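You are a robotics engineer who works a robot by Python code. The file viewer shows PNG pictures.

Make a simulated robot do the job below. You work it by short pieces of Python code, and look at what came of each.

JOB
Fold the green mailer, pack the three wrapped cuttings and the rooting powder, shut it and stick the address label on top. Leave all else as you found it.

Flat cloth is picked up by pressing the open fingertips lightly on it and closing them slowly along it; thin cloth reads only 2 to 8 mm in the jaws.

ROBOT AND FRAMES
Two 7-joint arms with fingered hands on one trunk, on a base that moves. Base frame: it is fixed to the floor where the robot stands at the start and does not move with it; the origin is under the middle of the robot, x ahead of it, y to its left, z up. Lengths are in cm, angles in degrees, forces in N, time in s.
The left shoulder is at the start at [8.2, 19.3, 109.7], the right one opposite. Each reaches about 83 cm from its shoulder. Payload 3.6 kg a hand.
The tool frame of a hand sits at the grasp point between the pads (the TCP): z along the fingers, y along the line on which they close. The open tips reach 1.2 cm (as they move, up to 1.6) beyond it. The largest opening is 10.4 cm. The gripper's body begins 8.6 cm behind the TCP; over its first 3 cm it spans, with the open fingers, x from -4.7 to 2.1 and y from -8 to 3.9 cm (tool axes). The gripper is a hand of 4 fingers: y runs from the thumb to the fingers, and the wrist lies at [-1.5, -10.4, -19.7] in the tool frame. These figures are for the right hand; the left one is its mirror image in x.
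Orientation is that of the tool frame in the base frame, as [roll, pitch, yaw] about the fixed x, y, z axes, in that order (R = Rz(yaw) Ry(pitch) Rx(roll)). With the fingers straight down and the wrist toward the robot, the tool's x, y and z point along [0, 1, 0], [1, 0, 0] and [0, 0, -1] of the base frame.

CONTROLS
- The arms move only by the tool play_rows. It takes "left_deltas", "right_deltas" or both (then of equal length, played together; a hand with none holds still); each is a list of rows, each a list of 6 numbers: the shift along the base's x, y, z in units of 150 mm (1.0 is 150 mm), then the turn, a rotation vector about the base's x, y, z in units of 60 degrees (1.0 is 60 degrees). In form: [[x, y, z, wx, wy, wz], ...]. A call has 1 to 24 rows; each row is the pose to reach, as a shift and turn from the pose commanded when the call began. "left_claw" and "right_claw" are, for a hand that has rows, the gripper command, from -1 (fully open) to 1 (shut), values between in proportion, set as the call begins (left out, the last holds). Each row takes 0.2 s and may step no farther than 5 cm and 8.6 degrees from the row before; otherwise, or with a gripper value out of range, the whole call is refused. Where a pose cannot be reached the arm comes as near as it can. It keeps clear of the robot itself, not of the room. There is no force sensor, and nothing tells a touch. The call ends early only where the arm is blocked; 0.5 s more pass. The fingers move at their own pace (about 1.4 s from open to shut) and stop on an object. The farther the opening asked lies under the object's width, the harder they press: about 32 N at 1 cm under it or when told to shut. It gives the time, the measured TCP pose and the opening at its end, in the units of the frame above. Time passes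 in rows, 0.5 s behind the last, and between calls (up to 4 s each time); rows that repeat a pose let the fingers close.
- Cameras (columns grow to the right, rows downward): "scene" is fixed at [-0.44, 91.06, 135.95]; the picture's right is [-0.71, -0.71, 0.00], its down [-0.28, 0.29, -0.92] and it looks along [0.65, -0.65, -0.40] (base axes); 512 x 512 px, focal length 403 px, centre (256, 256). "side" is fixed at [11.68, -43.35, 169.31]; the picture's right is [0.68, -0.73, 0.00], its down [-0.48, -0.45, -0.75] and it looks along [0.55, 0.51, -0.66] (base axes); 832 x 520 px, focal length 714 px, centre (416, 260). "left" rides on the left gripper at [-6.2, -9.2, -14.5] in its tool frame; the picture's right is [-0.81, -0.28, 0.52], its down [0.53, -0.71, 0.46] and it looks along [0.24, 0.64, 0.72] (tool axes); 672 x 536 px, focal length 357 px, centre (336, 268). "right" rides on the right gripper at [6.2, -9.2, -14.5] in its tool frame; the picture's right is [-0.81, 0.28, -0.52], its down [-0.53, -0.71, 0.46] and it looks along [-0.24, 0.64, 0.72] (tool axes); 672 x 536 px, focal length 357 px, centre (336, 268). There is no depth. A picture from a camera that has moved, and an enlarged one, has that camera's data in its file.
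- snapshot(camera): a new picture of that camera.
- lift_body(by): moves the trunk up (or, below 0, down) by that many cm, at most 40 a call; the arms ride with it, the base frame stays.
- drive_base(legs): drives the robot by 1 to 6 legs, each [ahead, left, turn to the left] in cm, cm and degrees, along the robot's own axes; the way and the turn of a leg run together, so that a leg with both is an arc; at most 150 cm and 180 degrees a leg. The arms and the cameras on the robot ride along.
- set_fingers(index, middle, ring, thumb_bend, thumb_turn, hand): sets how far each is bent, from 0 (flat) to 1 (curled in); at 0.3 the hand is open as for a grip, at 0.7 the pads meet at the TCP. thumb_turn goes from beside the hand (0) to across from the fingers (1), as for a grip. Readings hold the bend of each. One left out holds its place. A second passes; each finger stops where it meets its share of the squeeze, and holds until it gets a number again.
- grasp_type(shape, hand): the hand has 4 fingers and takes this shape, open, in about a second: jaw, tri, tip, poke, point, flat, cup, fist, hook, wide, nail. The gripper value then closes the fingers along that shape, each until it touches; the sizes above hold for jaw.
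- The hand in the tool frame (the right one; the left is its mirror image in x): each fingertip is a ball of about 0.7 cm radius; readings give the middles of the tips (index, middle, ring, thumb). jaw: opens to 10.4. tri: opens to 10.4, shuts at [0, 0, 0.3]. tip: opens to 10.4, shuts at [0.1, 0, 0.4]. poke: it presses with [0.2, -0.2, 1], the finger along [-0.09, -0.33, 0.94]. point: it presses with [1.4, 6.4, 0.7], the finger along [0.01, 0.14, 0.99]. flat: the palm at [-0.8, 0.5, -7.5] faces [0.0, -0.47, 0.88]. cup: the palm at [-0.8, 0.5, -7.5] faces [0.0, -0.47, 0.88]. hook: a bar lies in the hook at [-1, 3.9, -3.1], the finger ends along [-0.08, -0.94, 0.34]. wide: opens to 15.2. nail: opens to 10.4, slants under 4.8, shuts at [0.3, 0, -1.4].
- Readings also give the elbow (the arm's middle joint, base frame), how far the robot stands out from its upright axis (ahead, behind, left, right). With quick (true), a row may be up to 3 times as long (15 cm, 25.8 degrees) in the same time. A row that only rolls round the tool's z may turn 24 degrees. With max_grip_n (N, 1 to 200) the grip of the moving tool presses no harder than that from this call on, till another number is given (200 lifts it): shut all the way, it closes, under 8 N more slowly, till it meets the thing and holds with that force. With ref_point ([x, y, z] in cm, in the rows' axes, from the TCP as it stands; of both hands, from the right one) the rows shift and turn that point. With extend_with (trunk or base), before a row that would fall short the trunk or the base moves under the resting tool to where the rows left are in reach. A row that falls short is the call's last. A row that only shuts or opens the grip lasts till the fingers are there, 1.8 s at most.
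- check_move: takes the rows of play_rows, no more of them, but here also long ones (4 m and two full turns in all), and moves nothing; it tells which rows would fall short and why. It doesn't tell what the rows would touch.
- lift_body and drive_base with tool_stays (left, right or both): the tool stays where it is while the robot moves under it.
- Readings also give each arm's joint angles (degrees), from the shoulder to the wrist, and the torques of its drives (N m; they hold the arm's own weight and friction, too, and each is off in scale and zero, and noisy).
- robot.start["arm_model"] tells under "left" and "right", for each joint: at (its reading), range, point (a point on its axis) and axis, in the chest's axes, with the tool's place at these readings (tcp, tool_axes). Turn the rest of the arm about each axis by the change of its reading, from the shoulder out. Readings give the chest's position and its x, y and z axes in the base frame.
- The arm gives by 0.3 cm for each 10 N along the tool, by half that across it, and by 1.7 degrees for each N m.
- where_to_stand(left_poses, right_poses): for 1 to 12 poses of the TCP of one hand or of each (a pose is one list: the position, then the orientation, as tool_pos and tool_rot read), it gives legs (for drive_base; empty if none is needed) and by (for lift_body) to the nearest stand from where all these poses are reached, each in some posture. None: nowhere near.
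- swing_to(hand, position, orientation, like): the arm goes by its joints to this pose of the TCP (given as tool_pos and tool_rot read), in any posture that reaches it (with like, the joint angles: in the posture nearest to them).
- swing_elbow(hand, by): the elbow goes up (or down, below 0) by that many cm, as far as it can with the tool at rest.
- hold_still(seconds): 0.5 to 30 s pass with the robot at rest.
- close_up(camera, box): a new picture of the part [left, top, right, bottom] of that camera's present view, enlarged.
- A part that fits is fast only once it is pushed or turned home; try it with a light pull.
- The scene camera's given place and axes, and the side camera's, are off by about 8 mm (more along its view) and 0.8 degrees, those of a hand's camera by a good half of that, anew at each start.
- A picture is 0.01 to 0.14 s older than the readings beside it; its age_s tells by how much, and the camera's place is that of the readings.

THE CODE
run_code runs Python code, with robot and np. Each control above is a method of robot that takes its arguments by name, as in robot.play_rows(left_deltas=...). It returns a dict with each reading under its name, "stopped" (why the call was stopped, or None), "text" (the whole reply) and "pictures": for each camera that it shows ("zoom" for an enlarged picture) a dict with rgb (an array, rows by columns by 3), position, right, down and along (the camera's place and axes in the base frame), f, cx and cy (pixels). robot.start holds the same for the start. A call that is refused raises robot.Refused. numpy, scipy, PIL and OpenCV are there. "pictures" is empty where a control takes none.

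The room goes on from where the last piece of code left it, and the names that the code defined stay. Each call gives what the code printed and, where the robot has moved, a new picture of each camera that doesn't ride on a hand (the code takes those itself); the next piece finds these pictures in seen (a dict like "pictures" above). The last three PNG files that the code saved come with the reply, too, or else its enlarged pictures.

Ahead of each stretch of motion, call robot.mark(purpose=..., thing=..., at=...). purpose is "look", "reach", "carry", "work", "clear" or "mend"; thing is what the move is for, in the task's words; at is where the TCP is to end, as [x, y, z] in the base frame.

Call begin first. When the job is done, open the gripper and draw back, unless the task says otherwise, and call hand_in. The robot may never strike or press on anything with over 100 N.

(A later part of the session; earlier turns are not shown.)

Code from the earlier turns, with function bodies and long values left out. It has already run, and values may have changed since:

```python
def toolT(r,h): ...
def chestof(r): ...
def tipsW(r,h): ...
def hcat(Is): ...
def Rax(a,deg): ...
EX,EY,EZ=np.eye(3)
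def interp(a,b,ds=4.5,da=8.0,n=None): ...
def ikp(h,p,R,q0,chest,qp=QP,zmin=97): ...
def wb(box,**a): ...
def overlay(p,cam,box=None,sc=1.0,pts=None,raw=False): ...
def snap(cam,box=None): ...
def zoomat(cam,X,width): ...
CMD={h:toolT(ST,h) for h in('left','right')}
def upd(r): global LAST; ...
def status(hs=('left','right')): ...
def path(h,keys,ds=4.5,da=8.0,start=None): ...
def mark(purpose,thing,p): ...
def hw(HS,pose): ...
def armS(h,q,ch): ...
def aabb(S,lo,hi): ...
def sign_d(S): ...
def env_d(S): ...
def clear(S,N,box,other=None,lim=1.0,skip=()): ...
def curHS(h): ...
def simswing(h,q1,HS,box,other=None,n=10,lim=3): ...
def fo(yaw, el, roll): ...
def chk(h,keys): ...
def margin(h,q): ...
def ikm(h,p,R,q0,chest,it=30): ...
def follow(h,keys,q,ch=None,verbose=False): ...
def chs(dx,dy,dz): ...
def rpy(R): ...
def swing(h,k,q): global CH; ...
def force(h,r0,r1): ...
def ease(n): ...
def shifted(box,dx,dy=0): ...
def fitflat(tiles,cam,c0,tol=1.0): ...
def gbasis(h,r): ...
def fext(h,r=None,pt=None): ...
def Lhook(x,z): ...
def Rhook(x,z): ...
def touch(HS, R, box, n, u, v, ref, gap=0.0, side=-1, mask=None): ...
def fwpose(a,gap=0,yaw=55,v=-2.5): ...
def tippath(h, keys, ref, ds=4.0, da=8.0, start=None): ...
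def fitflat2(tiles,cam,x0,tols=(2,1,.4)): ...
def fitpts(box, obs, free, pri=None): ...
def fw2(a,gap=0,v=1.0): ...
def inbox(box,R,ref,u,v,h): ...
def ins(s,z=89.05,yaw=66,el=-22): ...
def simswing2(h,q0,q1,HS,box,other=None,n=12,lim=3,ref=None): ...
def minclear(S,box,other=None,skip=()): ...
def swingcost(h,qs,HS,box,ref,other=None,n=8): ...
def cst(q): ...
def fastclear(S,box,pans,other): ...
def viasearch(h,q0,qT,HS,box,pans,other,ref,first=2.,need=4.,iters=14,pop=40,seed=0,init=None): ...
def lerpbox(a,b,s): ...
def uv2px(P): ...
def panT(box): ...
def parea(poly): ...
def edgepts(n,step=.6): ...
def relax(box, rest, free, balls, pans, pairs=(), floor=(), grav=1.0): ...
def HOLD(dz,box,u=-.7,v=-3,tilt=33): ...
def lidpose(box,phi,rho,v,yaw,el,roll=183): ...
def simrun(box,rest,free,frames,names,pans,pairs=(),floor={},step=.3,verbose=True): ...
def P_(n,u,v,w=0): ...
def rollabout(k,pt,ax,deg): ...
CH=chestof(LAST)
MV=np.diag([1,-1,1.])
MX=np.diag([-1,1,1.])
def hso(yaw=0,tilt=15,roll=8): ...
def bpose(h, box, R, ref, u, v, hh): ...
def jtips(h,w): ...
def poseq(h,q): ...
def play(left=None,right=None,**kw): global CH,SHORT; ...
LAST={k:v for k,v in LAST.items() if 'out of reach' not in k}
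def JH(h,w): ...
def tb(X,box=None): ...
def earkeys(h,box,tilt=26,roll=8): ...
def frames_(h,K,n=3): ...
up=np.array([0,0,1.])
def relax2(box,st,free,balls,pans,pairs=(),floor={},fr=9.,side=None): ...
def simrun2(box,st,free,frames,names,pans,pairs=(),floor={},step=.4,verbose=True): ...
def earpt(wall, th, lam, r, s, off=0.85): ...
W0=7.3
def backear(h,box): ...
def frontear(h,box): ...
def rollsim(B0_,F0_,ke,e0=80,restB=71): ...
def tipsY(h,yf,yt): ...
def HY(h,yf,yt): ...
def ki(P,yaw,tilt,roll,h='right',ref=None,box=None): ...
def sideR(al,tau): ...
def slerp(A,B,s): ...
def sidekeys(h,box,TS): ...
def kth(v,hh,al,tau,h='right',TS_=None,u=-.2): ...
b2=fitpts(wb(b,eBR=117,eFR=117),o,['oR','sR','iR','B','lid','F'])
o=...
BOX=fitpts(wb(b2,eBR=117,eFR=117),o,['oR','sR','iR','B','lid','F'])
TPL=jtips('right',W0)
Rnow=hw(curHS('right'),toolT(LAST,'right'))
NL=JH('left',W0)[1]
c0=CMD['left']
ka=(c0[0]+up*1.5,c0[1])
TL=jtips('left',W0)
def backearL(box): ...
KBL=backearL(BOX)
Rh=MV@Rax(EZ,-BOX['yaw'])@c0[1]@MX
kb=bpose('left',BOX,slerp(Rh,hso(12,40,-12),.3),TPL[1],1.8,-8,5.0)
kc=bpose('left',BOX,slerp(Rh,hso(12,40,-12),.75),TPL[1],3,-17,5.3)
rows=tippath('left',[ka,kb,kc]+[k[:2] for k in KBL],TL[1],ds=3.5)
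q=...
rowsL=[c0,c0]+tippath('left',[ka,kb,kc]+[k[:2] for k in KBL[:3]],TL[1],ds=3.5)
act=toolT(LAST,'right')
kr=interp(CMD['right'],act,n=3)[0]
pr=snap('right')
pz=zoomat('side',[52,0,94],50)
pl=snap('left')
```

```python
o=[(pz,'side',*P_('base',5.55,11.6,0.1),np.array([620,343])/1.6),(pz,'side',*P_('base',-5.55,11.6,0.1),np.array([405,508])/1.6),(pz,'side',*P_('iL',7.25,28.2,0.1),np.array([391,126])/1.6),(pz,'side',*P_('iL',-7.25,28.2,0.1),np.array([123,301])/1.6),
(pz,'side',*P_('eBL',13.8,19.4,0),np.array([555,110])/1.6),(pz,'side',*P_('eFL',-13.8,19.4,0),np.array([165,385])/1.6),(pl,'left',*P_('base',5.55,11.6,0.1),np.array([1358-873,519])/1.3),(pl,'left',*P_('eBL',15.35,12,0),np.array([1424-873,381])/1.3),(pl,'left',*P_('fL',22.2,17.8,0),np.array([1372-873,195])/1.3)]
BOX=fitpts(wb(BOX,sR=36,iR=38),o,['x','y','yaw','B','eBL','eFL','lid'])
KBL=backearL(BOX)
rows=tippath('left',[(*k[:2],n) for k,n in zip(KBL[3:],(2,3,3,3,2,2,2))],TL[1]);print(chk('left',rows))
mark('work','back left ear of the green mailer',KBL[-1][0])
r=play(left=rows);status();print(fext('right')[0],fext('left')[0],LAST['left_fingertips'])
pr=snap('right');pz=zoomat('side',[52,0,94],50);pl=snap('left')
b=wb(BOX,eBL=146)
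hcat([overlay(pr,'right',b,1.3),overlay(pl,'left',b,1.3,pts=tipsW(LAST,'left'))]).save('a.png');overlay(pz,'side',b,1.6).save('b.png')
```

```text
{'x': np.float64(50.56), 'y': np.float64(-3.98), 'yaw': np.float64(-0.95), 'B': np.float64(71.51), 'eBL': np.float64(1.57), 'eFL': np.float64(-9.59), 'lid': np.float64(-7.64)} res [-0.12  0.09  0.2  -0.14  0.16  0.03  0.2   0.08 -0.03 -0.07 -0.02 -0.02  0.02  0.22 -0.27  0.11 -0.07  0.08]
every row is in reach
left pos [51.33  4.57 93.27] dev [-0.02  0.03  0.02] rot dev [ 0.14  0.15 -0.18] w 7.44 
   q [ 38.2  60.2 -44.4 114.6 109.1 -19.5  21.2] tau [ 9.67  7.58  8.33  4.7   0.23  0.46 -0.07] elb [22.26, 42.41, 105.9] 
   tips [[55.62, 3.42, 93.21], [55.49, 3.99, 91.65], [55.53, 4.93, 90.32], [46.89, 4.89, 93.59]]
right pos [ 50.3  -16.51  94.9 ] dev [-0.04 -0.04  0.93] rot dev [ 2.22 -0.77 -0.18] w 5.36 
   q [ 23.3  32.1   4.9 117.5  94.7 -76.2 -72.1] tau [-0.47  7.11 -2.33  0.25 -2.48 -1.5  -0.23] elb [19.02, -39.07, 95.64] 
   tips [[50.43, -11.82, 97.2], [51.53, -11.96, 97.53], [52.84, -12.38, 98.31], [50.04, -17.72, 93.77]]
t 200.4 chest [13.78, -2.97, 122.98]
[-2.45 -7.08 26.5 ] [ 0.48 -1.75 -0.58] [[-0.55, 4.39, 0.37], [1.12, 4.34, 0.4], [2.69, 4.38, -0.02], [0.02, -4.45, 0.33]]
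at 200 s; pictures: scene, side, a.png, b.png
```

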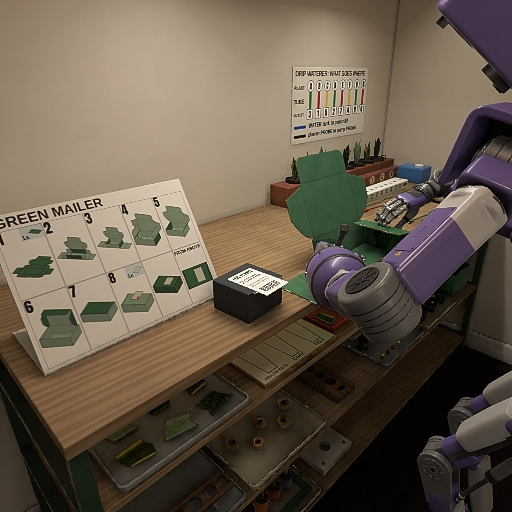

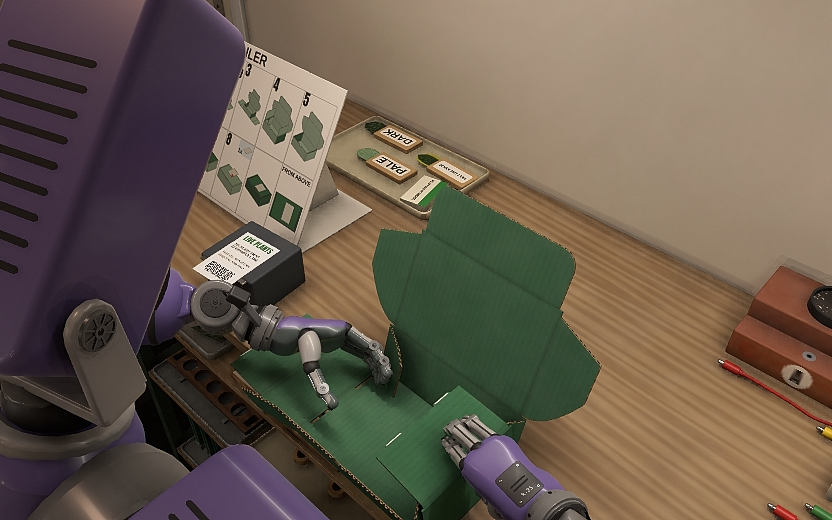

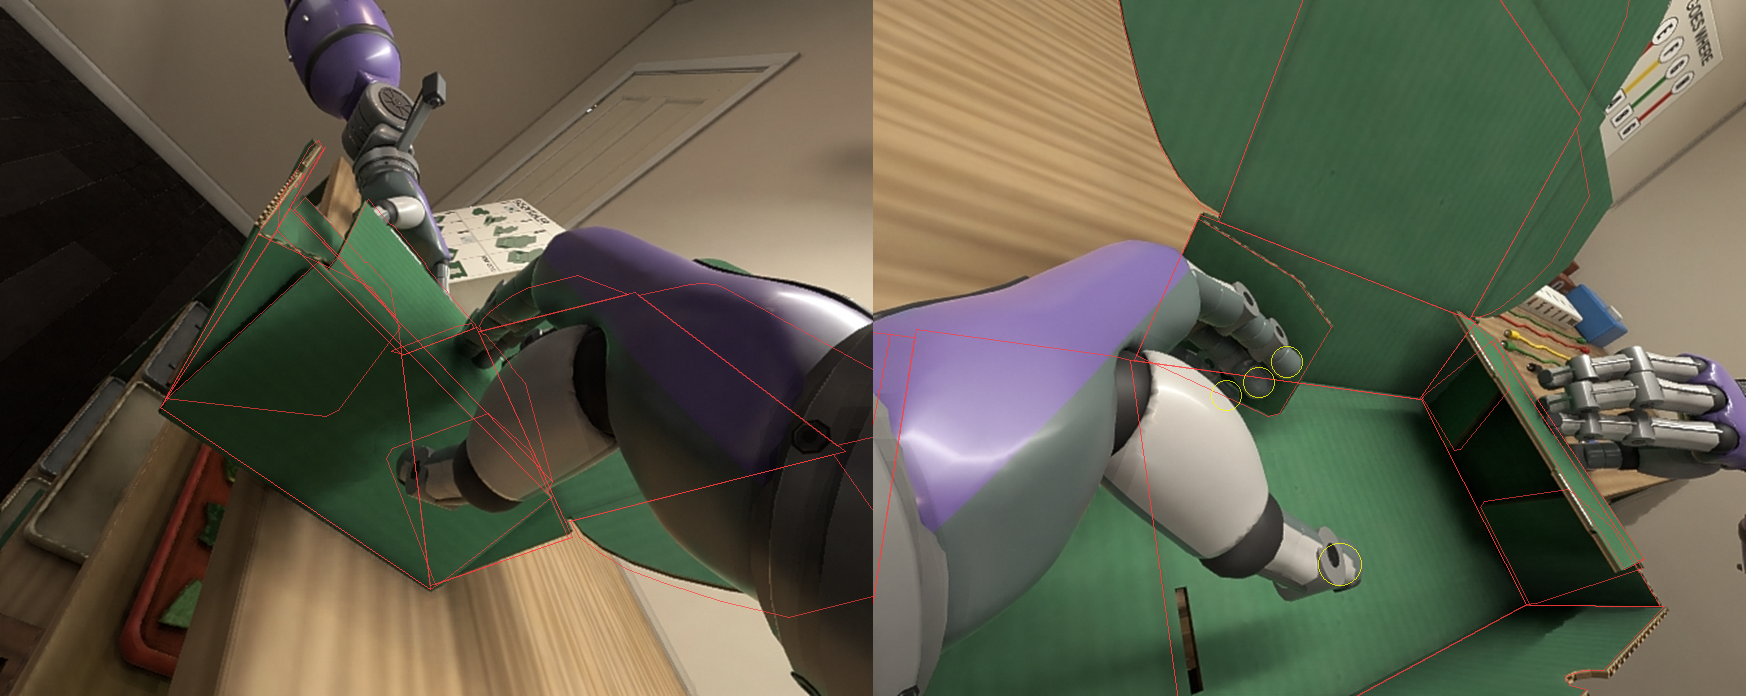

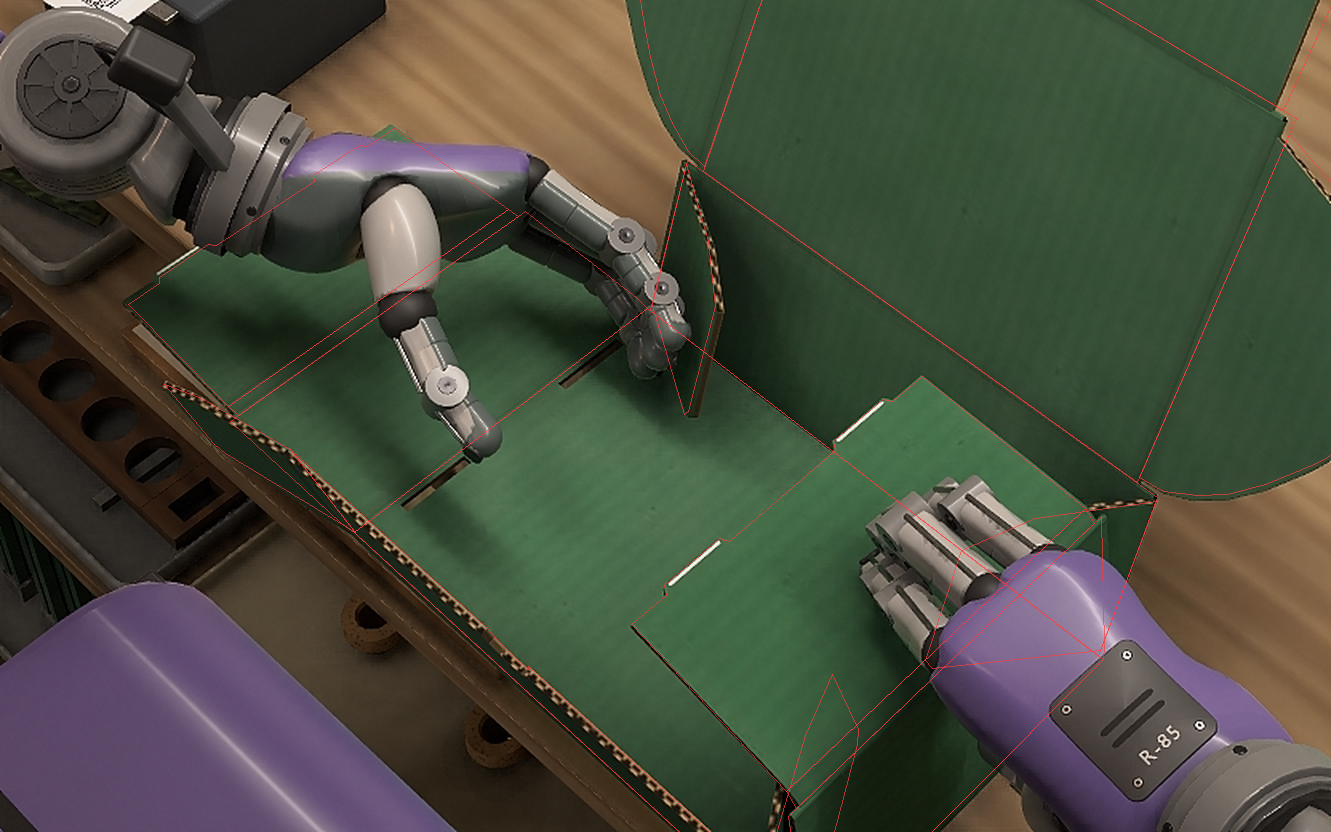

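```python
BOX=wb(BOX,eBL=146)
def frontearL(box):
    K=[]
    def k(P,yaw,tilt,roll):K.append((*bpose('left',box,hso(yaw,tilt,roll),TPL[3],*P),W0))
    k((-4.8,-12,4.8),9,23,-2);k((-5.5,-17.3,4.0),8,26,3);k((-7.2,-21.4,3.2),7,28,7);k((-10.9,-21.3,3.0),7,28,8);k((-11.5,-18.3,2.9),6,27,8)
    for th,lam,r,s,yaw,tilt,roll in[(3,15,6.2,2.7,6,26,8),(30,15,6.1,2.6,6,25,8),(58,15,5.7,2.4,6,24,8),(85,15,5.0,2.2,6,23,8),(108,15,5.0,2.1,7,22,7),(130,16,5.4,2.1,8,21,6),(148,16,5.9,2.3,9,20,5)]:
        k(earpt(-1,th,lam,r,s),yaw,tilt,roll)
    return K
KFL=frontearL(BOX)
Q,mm,we,tot=follow('left',KFL,np.array(LAST['left_joint angles']))
for k,q in zip(KFL,Q):
    S=hw(JH('left',k[2]),k);B_=tb(S)
    print(q.round(0).astype(int),[B_[NL.index(n)].round(1).tolist() for n in('idxT','ringT','thT')],clear(np.vstack([S,armS('left',q,CH)]),NL,wb(BOX,eBL=80),Rnow,2.6,skip=('table','base','oL','sL','iL')))
out,st=simrun2(wb(BOX,eBL=80),{'eFL':-4,'eBL':75},['eFL','eBL'],frames_('left',KFL[4:],1),NL,['eFL','eBL'],step=.5)
```

```text
[ 29  63 -34 114 120 -24   5] [[3.8, 10.4, 5.1], [4.0, 12.0, 2.1], [-4.8, 12.0, 4.9]] eBL:-0.82(mid2)
[ 17  64 -20 110 131 -31 -13] [[3.1, 15.5, 5.0], [3.5, 17.2, 2.1], [-5.5, 17.3, 4.1]] label:0.99(wrist) eBL:1.58(idxT)
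[  6  65  -8 108 138 -37 -25] [[1.3, 19.5, 4.7], [1.9, 21.2, 1.9], [-7.2, 21.4, 3.3]] disp:1.80(palm) label:0.24(wrist)
[ -8  65   1 113 142 -36 -32] [[-2.5, 19.3, 4.6], [-1.7, 21.1, 1.9], [-10.9, 21.3, 3.1]] eFL:1.39(thT)
[ -8  64  -3 117 140 -30 -30] [[-3.0, 16.5, 4.6], [-2.3, 18.2, 1.7], [-11.5, 18.3, 3.0]] eFL:-0.11(th2)
[  2  63  -9 113 139 -32 -28] [[-0.6, 16.5, 4.2], [0.1, 18.1, 1.4], [-9.1, 18.3, 2.7]] eFL:-0.24(thT)
[ 12  62 -16 109 138 -32 -24] [[2.2, 16.0, 4.9], [2.9, 17.6, 2.0], [-6.3, 17.7, 3.3]] label:1.25(wrist) eFL:2.47(thT) eBL:1.89(idxT)
[ 20  60 -23 108 134 -31 -20] [[4.2, 14.0, 5.3], [4.9, 15.6, 2.4], [-4.3, 15.8, 3.7]] disp:2.52(wrist) label:0.55(wrist) eBL:0.30(idxT)
[ 24  58 -28 109 131 -28 -17] [[4.8, 11.6, 5.2], [5.5, 13.1, 2.3], [-3.7, 13.3, 3.6]] label:0.82(wrist) B:2.38(ringT) eBL:-0.58(idx2)
[ 28  56 -32 109 129 -26 -14] [[4.9, 9.5, 5.0], [5.6, 11.0, 2.1], [-3.6, 11.3, 3.5]] label:1.32(wrist) B:1.68(ring2) eBL:-0.82(ring2)
[ 30  55 -36 110 126 -24 -11] [[4.5, 7.4, 4.9], [5.2, 8.8, 1.9], [-3.9, 9.2, 3.5]] B:1.89(ring2) eBL:-0.63(ring1)
[ 32  54 -39 111 125 -22  -8] [[3.7, 5.6, 4.7], [4.3, 6.9, 1.7], [-4.8, 7.5, 3.5]] eBL:-0.56(idx0)
eFL -8 eBL 80 | 
eFL 9 eBL 79 | eFL/th2 0.4
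eFL 30 eBL 78 | eFL/thT 0.9
eFL 58 eBL 78 | eFL/thT 1.2
eFL 84 eBL 105 | eFL/thT 1.6 eBL/idxT 1.1
eFL 107 eBL 129 | eFL/thT 1.7 eBL/midT 1.9
eFL 129 eBL 146 | eFL/thT 1.8 eBL/ringT 2.2
eFL 147 eBL 149 | eFL/thT 1.7 eBL/ringT 1.5
set {'eFL': 76, 'eBL': 77}
at 200 s; pictures: none, as the robot has not moved
```

```python
def frontearL(box):
    K=[]
    def k(P,yaw,tilt,roll):K.append((*bpose('left',box,hso(yaw,tilt,roll),TPL[3],*P),W0))
    k((-4.8,-12,4.8),7,29,-2);k((-5.5,-17.3,4.0),5,37,3);k((-7.2,-21.4,3.2),3,39,7);k((-10.9,-21.3,3.0),3,38,8);k((-11.6,-18.3,2.9),3,37,8)
    for th,lam,r,s,yaw,tilt,roll in[(3,15,6.2,2.7,3,37,8),(30,15,6.1,2.6,3,37,8),(58,15,5.7,2.4,3,36,8),(85,15,4.9,2.2,3,34,8),(108,15,4.9,2.1,4,31,7),(130,16,5.3,2.1,6,28,6),(148,16,5.9,2.3,8,25,5)]:
        k(earpt(-1,th,lam,r,s),yaw,tilt,roll)
    return K
KFL=frontearL(BOX)
Q,mm,we,tot=follow('left',KFL,np.array(LAST['left_joint angles']));ok=True
for k,q in zip(KFL,Q):
    S=np.vstack([hw(JH('left',k[2]),k),armS('left',q,CH)]);D=env_d(S);m=min(D['label'].min(),D['disp'].min());ok&=m>2.3
    print(q.round(0).astype(int),round(m,1),clear(S,NL,wb(BOX,eBL=80),Rnow,1.0,skip=('table','eBL')))
rows=tippath('left',[(*k[:2],n) for k,n in zip(KFL,(2,2,2,1,1,2,2,2,2,2,2,2))],TL[3]);c=chk('left',rows);print(c,ok)
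if ok and 'every' in c:
    mark('work','front left ear of the green mailer',KFL[-1][0])
    r=play(left=rows);status();print(fext('right')[0],fext('left')[0],LAST['left_fingertips'])
    pr=snap('right');pz=zoomat('side',[52,0,94],50);pl=snap('left')
    b=wb(BOX,eBL=146,eFL=148)
    hcat([overlay(pr,'right',b,1.3),overlay(pl,'left',b,1.3,pts=tipsW(LAST,'left'))]).save('a.png');overlay(pz,'side',b,1.6).save('b.png')
```

```text
[ 37  69 -45 119 104 -16  22] 4.9 
[ 28  76 -35 119 115 -16   4] 3.6 
[  2  79 -12 118 140 -18 -25] 1.9 
[-23  77   9 122 147 -18 -36] 3.8 
[-16  78  -1 126 146 -12 -36] 6.6 eFL:-0.17(th2)
[  4  78 -19 122 144 -13 -32] 4.7 eFL:-0.24(thT) oL:0.68(ringT)
[ 24  77 -35 119 136 -13 -21] 3.3 
[ 39  74 -48 118 127 -12 -10] 3.5 
[ 44  71 -54 118 121 -10  -3] 4.2 
[ 45  68 -55 117 121 -10  -3] 4.1 
[ 45  64 -55 116 122 -11  -3] 4.5 
[ 43  61 -54 115 123 -12  -5] 5.2 base:0.85(ringT)
every row is in reach False
at 200 s; pictures: scene, side
```

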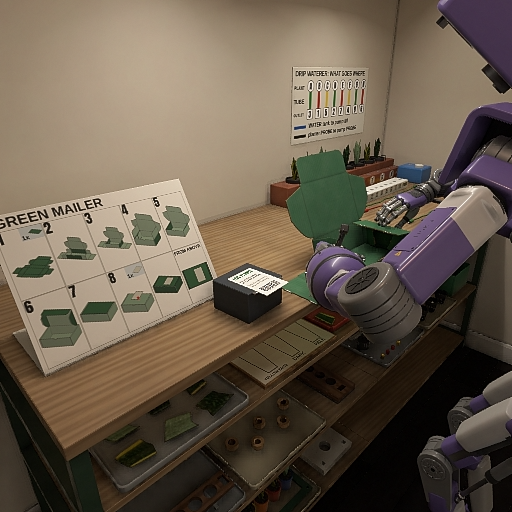

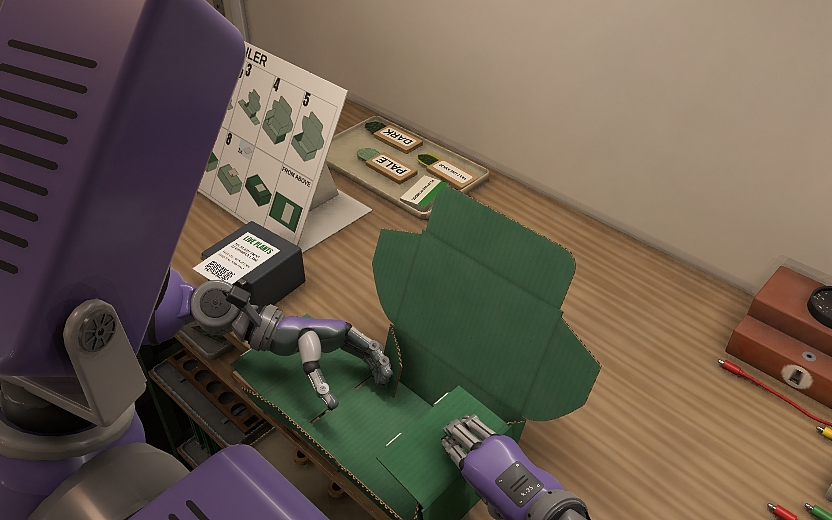

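```python
def frontearL(box,dy=0,dt=0):
    K=[]
    def k(P,yaw,tilt,roll,f=1):K.append((*bpose('left',box,hso(yaw+dy*f,tilt+dt*f,roll),TPL[3],*P),W0))
    k((-4.8,-12,4.8),9,28,-2,.4);k((-5.8,-17.3,4.0),5,37,3);k((-7.8,-21.3,3.2),3,39,7);k((-10.9,-21.3,3.0),3,37,8);k((-11.6,-18.3,2.9),3,35,8)
    for th,lam,r,s,yaw,tilt,roll,f in[(3,15,6.2,2.7,3,35,8,1),(30,15,6.1,2.6,3,36,8,1),(58,15,5.7,2.4,3,35,8,1),(85,15,5.0,2.2,4,33,8,.8),(108,15,4.9,2.1,6,30,7,.6),(130,16,5.3,2.1,8,27,6,.4),(148,16,5.9,2.3,10,23,5,.2)]:
        k(earpt(-1,th,lam,r,s),yaw,tilt,roll,f)
    return K
def ev(h,K,q0,HS=None):
    Q,mm,we,tot=follow(h,K,q0);ms=[]
    for k,q in zip(K,Q):
        S=np.vstack([hw(HS or JH(h,k[2]),k),armS(h,q,CH)]);D=env_d(S);ms.append(min(D['label'].min(),D['disp'].min()))
    Q=np.array(Q);print(' q2',Q[:,1].round().astype(int),'\n q5',Q[:,4].round().astype(int),'\n q6',Q[:,5].round().astype(int),'\n clr',np.round(ms,1),round(we,2));return Q
qL=np.array(LAST['left_joint angles'])
qlow,e,P=ikp('left',*CMD['left'],qL,CH,qp=np.array([30,25,-20,115,60,-40,60.]),zmin=90);print(qlow.round(0),P[3].round(0))
for dy,dt,q0_ in((8,1,qL),(0,0,qlow)):
    print(dy,dt);ev('left',frontearL(BOX,dy,dt),q0_)
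```

```text
[ 19.  27.  -3. 115.  82. -58.  27.] [16. 30. 94.]
8 1
 q2 [65 72 78 80 78 75 73 69 65 62 60 57] 
 q5 [111 117 135 149 145 139 131 124 120 120 120 122] 
 q6 [-25 -28 -27 -26 -22 -25 -26 -26 -24 -23 -22 -22] 
 clr [3.6 3.3 1.8 3.6 5.3 3.3 2.4 2.6 2.5 2.5 3.3 4.1] 0.01
0 0
 q2 [32 37 38 36 33 34 36 35 32 30 28 26] 
 q5 [82 83 91 95 92 91 88 85 83 84 85 87] 
 q6 [-59 -59 -59 -59 -57 -57 -57 -56 -55 -55 -55 -55] 
 clr [4.2 3.7 2.3 3.8 6.5 4.4 3.1 3.3 3.7 3.4 3.8 4.5] 0.0
at 200 s; pictures: none, as the robot has not moved
```

```python
mark('work','front left ear of the green mailer',frontearL(BOX)[-1][0])
r=upd(robot.swing_elbow(hand='left',by=-9));CH=chestof(LAST);status(('left',))
KFL=frontearL(BOX);Q=ev('left',KFL,np.array(LAST['left_joint angles']))
rows=tippath('left',[(*k[:2],n) for k,n in zip(KFL,(2,2,2,1,1,2,2,2,2,2,2,2))],TL[3]);c=chk('left',rows);print(c)
if 'every' in c and Q[:,5].max()<-25:
    r=play(left=rows);status();print(fext('right')[0],fext('left')[0],LAST['left_fingertips'])
    pr=snap('right');pz=zoomat('side',[52,0,94],50);pl=snap('left')
    b=wb(BOX,eBL=146,eFL=148)
    hcat([overlay(pr,'right',b,1.3),overlay(pl,'left',b,1.3,pts=tipsW(LAST,'left'))]).save('a.png');overlay(pz,'side',b,1.6).save('b.png')
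```

```text
left pos [51.3   4.61 93.24] dev [-0.05  0.07 -0.01] rot dev [0.04 0.14 0.02] w 7.47 
   q [ 20.5  39.1 -13.2 114.6  88.1 -44.9  28.3] tau [ 8.7   6.26  6.06  5.49  0.73  0.58 -0.15] elb [17.37, 35.5, 97.47] 
   tips [[55.59, 3.47, 93.19], [55.46, 4.04, 91.62], [55.49, 4.98, 90.29], [46.86, 4.92, 93.56]]
t 201.9 chest [13.76, -2.95, 123.01]
 q2 [44 51 52 49 47 48 50 49 46 43 41 38] 
 q5 [ 89  90  99 104 100 100  96  93  91  92  92  95] 
 q6 [-46 -44 -44 -45 -41 -41 -41 -40 -40 -41 -41 -42] 
 clr [4.2 3.7 2.3 3.8 6.5 4.4 3.1 3.3 3.7 3.4 3.8 4.5] 0.01
every row is in reach
left pos [50.4   3.35 92.15] dev [0.11 0.17 0.06] rot dev [0.01 0.04 0.18] w 7.32 
   q [ 19.2  36.2 -13.5 112.5  94.  -44.3   9.1] tau [ 7.05  5.24  5.54  6.23  0.84  0.32 -0.05] elb [16.75, 34.53, 96.74] 
   tips [[54.52, 1.85, 92.86], [54.73, 2.45, 91.31], [55.09, 3.39, 90.04], [46.02, 4.04, 91.65]]
right pos [ 50.39 -16.51  94.95] dev [ 0.05 -0.04  0.98] rot dev [ 2.22 -0.77 -0.28] w 5.4 
   q [ 23.3  32.1   4.8 117.5  94.6 -76.2 -72.1] tau [ 0.14  7.55 -1.75  0.34 -2.37 -1.48 -0.2 ] elb [18.84, -39.15, 95.88] 
   tips [[50.57, -11.84, 97.22], [51.62, -11.96, 97.58], [52.94, -12.38, 98.36], [50.13, -17.72, 93.82]]
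t 206.8 chest [13.78, -2.96, 123.01]
[-1.86 -5.33 24.9 ] [ 1.23 -1.73  0.33] [[-0.55, 4.39, 0.37], [1.12, 4.34, 0.4], [2.69, 4.38, -0.02], [0.02, -4.45, 0.33]]
at 207 s; pictures: scene, side, a.png, b.png
```

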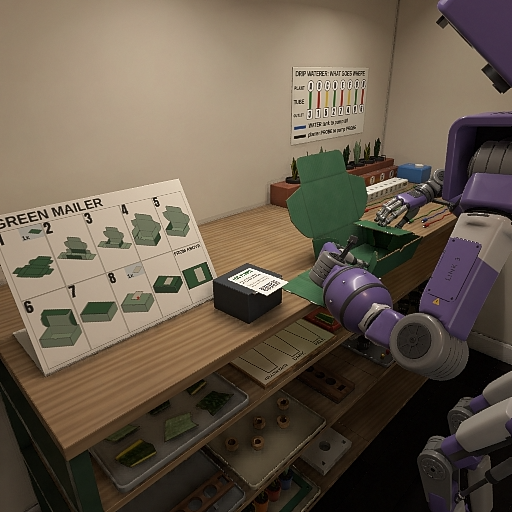

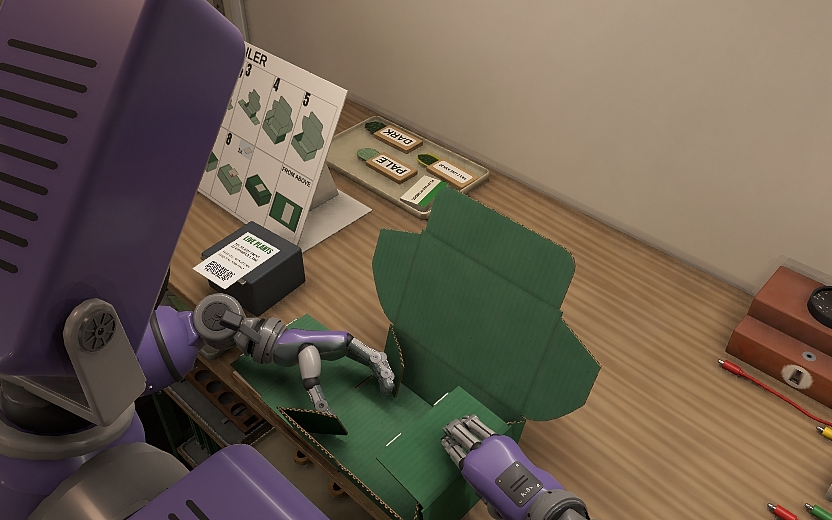

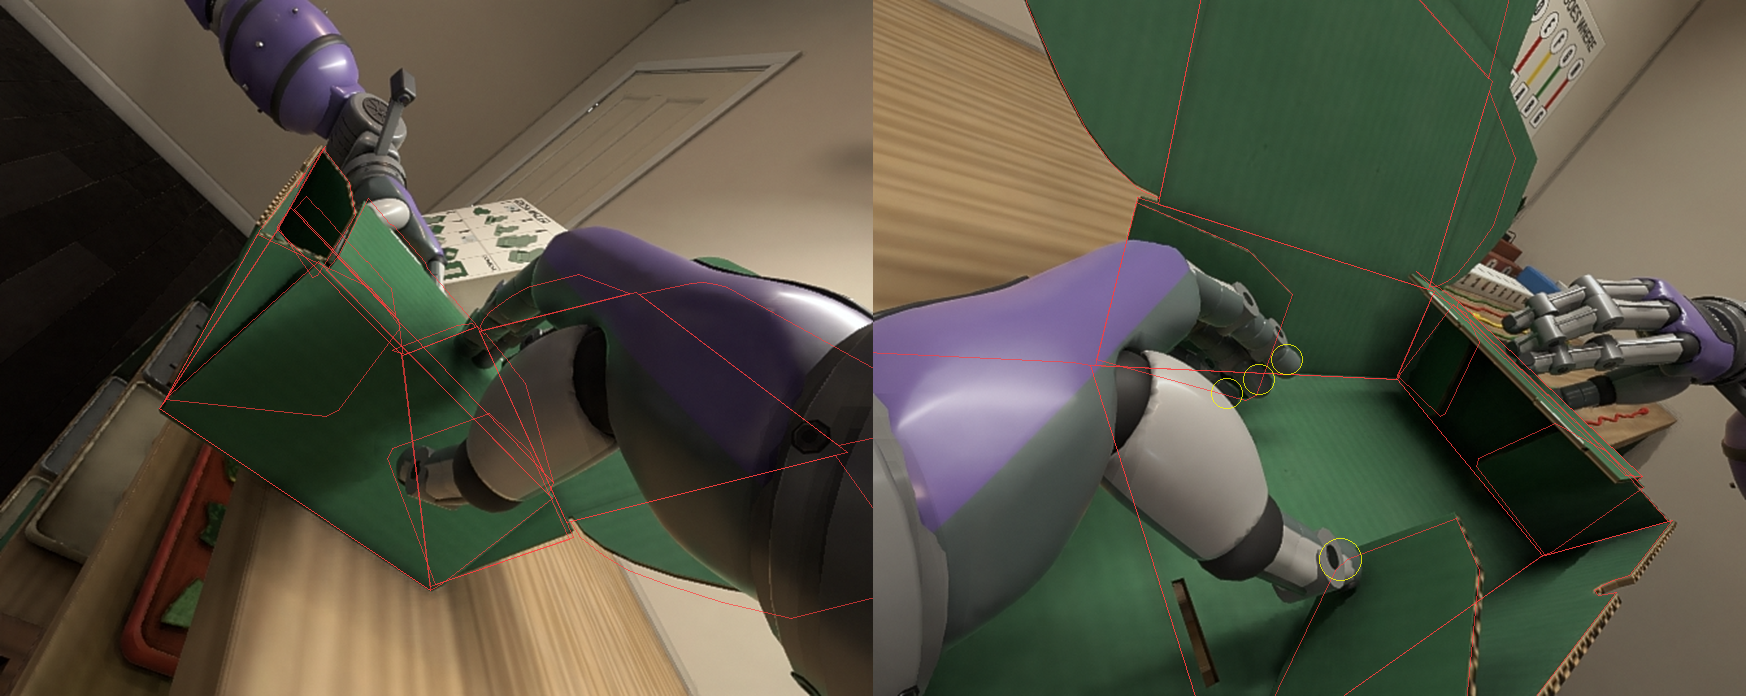

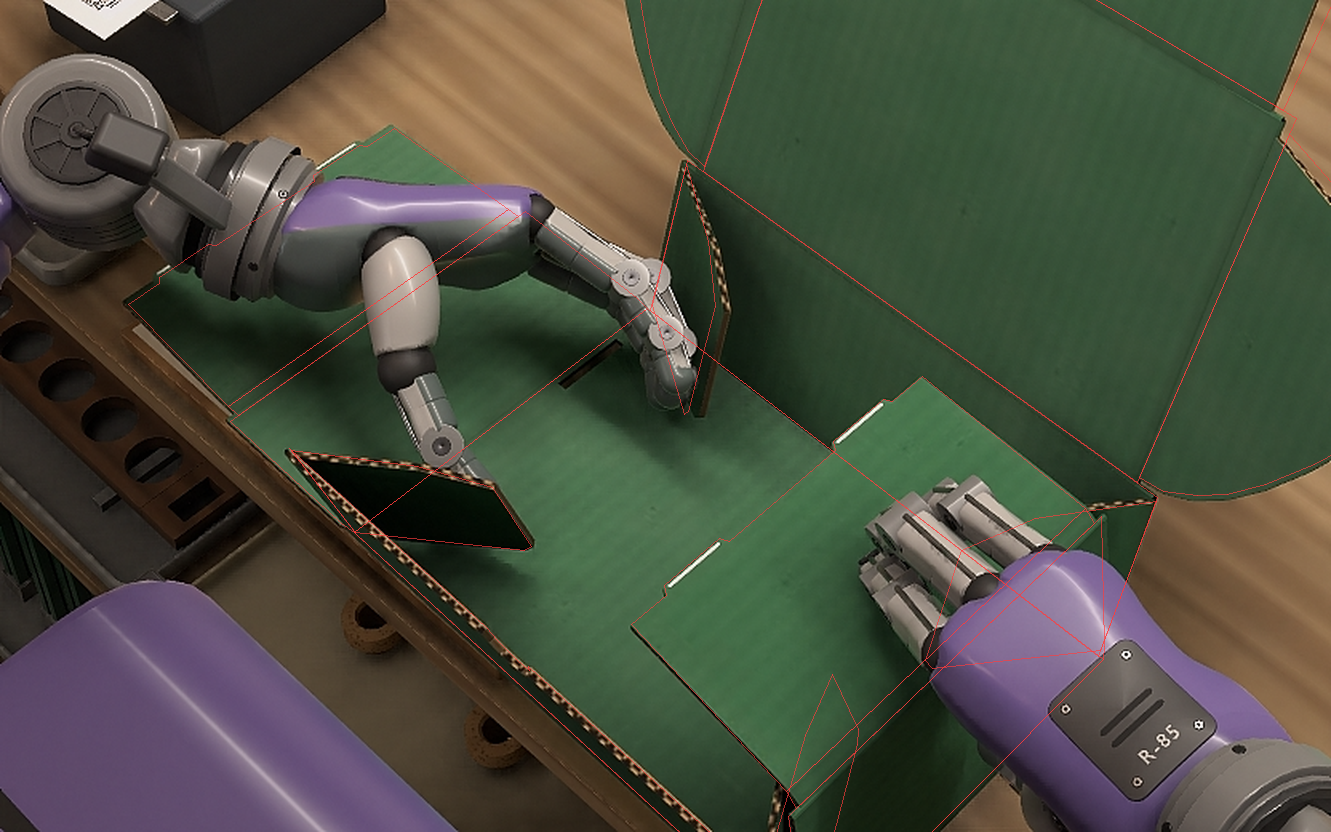

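```python
BOX=wb(BOX,eBL=83,eFL=84)
O3=np.zeros(3)
K=[bpose('left',BOX,hso(8,22,4),O3,0,-11,4.2),bpose('left',BOX,hso(3,17,3),O3,0,-15.2,6.2),bpose('left',BOX,hso(0,3,2),O3,0,-15.8,10.6)]
rows=tippath('left',[(*K[0],2),(*K[1],2),(*K[2],3)],O3)
Q=ev('left',rows,np.array(LAST['left_joint angles']),JH('left',W0))
for k in rows:print(clear(hw(JH('left',W0),k),NL,BOX,Rnow,1.5,skip=('table','base','oL')),end=' | ')
c=chk('left',rows);print(c)
mark('reach','left ears, to press the walls upright',K[2][0])
r=play(left=rows)
r=upd(robot.grasp_type(shape='tip',hand='left'));status(('left',));print(LAST['left_fingertips'],LAST['left_bend'],LAST['left_grip_width'])
pr=snap('right');pz=zoomat('side',[50,8,96],36);pl=snap('left')
hcat([overlay(pr,'right',BOX,1.3),overlay(pl,'left',BOX,1.3,pts=tipsW(LAST,'left'))]).save('a.png');overlay(pz,'side',BOX,1.6,pts=tipsW(LAST,'left')).save('b.png')
```

```text
q2 [37 38 39 40 38 36 35] 
 q5 [ 97 100 104 107 111 114 117] 
 q6 [-45 -46 -46 -46 -46 -46 -46] 
 clr [3.2 2.1 2.  1.9 2.  2.2 2.5] 0.0
eFL:-0.60(ths1) eBL:-0.63(idxs0) | eFL:-0.75(th2) eBL:-0.90(ring2) | eFL:-0.33(thT) eBL:-0.68(idxs2) | eBL:0.49(idxT) | eBL:0.77(idxT) | eBL:1.25(midT) |  | every row is in reach
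left pos [50.79 11.96 98.69] dev [-0.04  0.14 -0.03] rot dev [ 0.06 -0.25  0.2 ] w 9.71 
   q [  8.2  34.4   5.9 112.6 116.6 -46.5   7.3] tau [ 5.72  6.8   5.88  5.64  0.99  0.13 -0.1 ] elb [11.88, 34.33, 96.54] 
   tips [[56.36, 11.53, 98.98], [50.59, 16.41, 97.93], [50.3, 17.16, 96.45], [44.92, 11.87, 98.42]]
t 209.6 chest [13.77, -2.97, 123.01]
[[-0.09, 5.58, 0.34], [0.99, -0.3, -4.4], [2.49, -0.66, -5.07], [0.03, -5.87, 0.18]] [0.31, 0.91, 0.92, 0.33, 0.98] 9.71
at 210 s; pictures: scene, side, a.png, b.png
```

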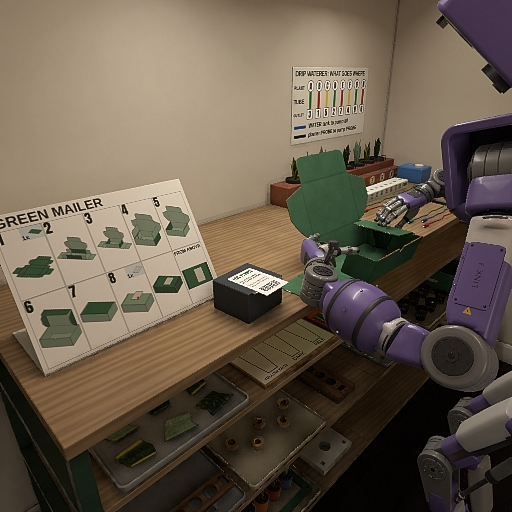

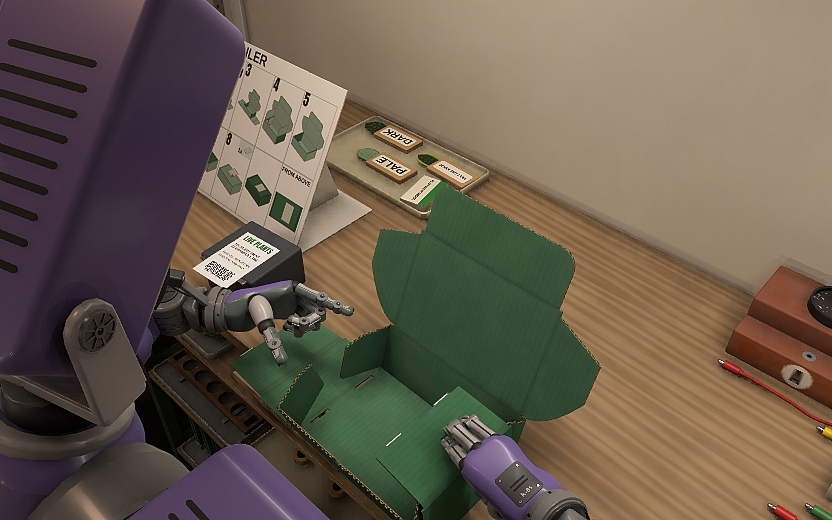

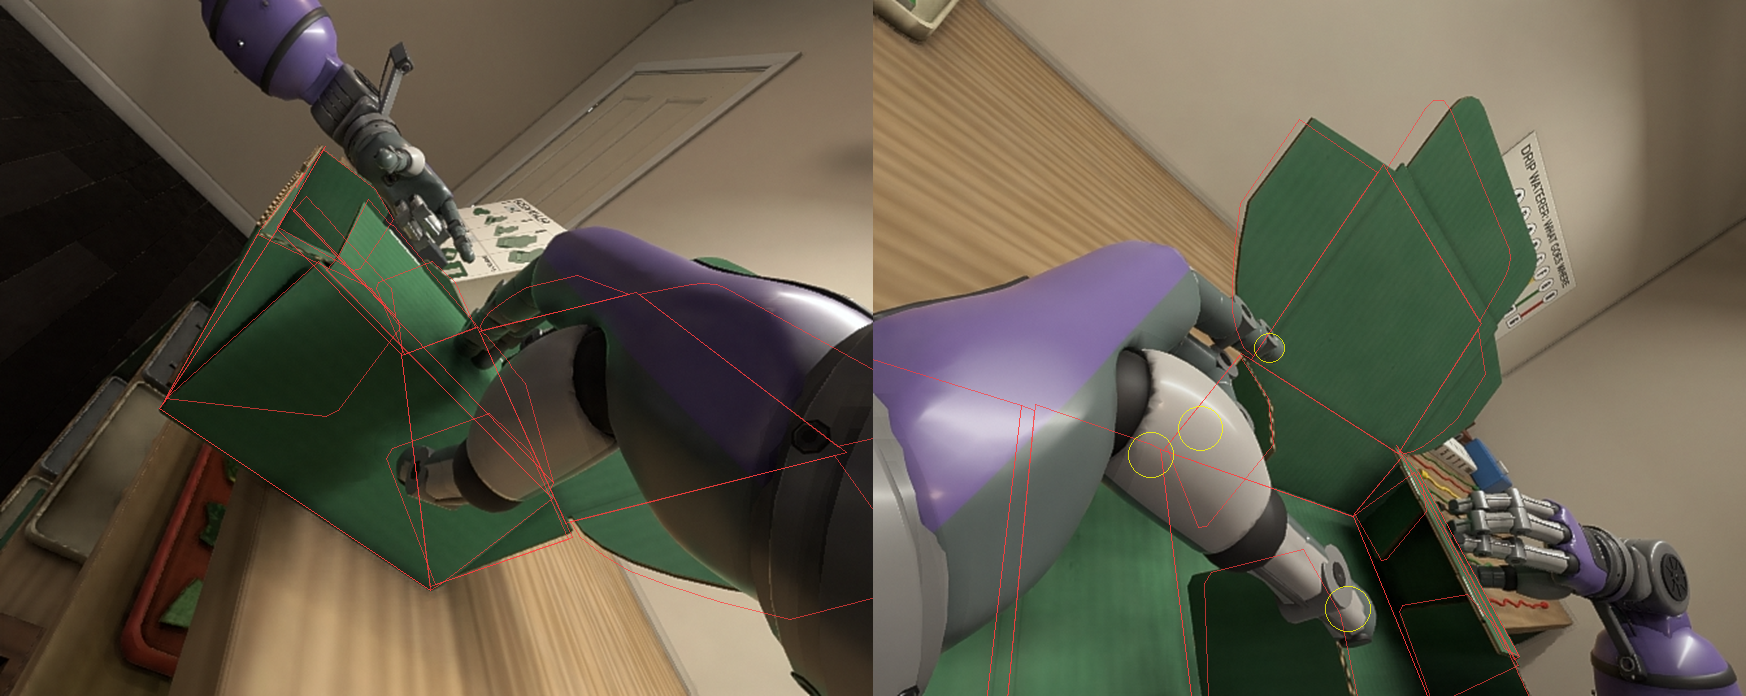

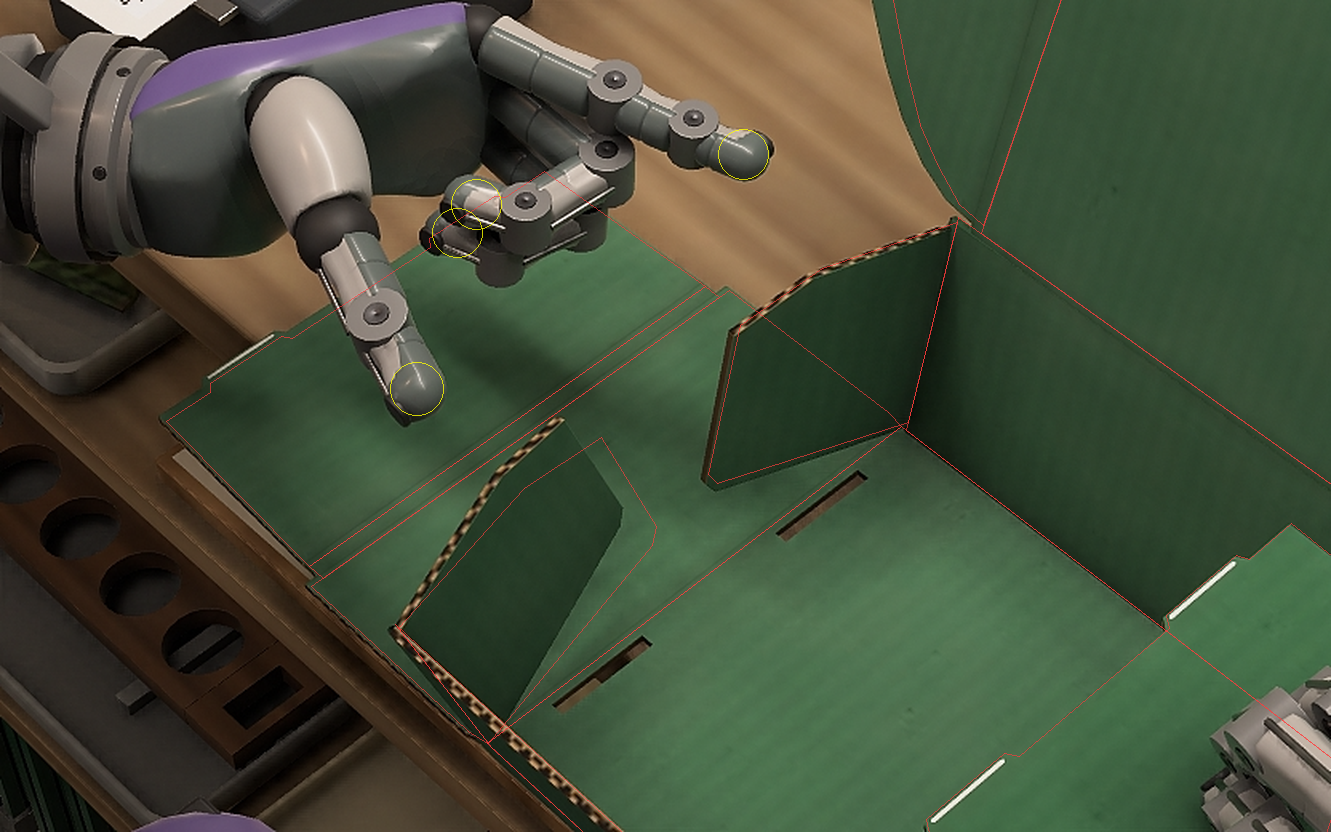

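```python
BOX=wb(BOX,eBL=83.5,eFL=75.5)
Rv=hso(3,2,0)
K=[bpose('left',BOX,Rv,O3,0.1,-11.6,10.0),bpose('left',BOX,Rv,O3,0.1,-11.1,9.1),bpose('left',BOX,Rv,O3,0.1,-11.1,7.9)]
HT=curHS('left')
for k in K:print(clear(hw(HT,k),NL,BOX,Rnow,1.5,skip=('table','base','oL')))
mark('work','front and back walls: press them upright by the left ears',K[2][0])
r=play(left=tippath('left',[(*K[0],2),(*K[1],1),(*K[2],3)],O3));print(fext('left')[0],LAST['left_fingertips'])
pz0=zoomat('side',[50,6,94],36)
kup=(CMD['right'][0]+up*1.9,CMD['right'][1])
r=play(right=path('right',[(*kup,3)]));print('R',fext('right')[0])
r=play(left=[CMD['left']],left_claw=1-2*3.6/10.4);status();print(fext('right')[0],fext('left')[0],LAST['left_fingertips'],LAST['left_grip_width'])
pr=snap('right');pz=zoomat('side',[52,0,94],50);pl=snap('left')
b=wb(BOX,B=86,F=86,eBL=90,eFL=85,oR=91,sR=32,iR=34,eBR=95,eFR=95,lid=-4)
hcat([overlay(pr,'right',b,1.3),overlay(pl,'left',b,1.3,pts=tipsW(LAST,'left'))]).save('a.png');overlay(pz,'side',b,1.6).save('b.png');overlay(pz0,'side',None,1.2).save('c.png')
```

```text
eFL:1.04(th2) eBL:1.05(idx2)
eFL:0.08(th2) eBL:0.17(idx2)
eFL:-1.10(th2) eBL:-0.67(idx2)
[-2.14  3.54 17.06] [[-0.33, 5.77, 0.33], [0.82, -0.33, -4.64], [2.49, -0.73, -5.43], [-0.61, -5.88, 0.18]]
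R [1.1  0.51 4.95]
left pos [50.93  7.19 96.14] dev [0.08 0.07 0.12] rot dev [ 0.38 -0.2  -0.15] w 6.64 
   q [ 11.8  31.3  -2.4 110.6 112.4 -45.    7.7] tau [ 3.53  5.32  3.56  4.11 -0.17 -0.17 -0.36] elb [13.6, 32.41, 95.48] 
   tips [[54.63, 6.47, 96.2], [51.02, 11.9, 95.51], [50.6, 12.76, 93.88], [46.58, 7.14, 96.38]]
right pos [ 50.31 -16.49  96.05] dev [-0.03 -0.02  0.18] rot dev [ 0.18 -0.12 -0.07] w 4.57 
   q [ 25.   33.5   4.3 119.3  93.5 -77.1 -68.3] tau [ 5.88  6.61  3.88  3.55  0.6   0.25 -0.1 ] elb [19.49, -39.61, 96.39] 
   tips [[50.47, -12.33, 97.56], [51.53, -11.74, 98.56], [52.88, -12.24, 99.28], [50.04, -17.74, 94.96]]
t 213.4 chest [13.91, -3.07, 122.96]
[ 0.01 -1.33  5.54] [ 0.86 -0.58  7.15] [[-0.07, 3.74, 0.45], [0.82, -0.25, -4.67], [2.49, -0.73, -5.43], [-0.27, -4.33, 0.35]] 6.64
at 214 s; pictures: scene, side, a.png, b.png, c.png
```

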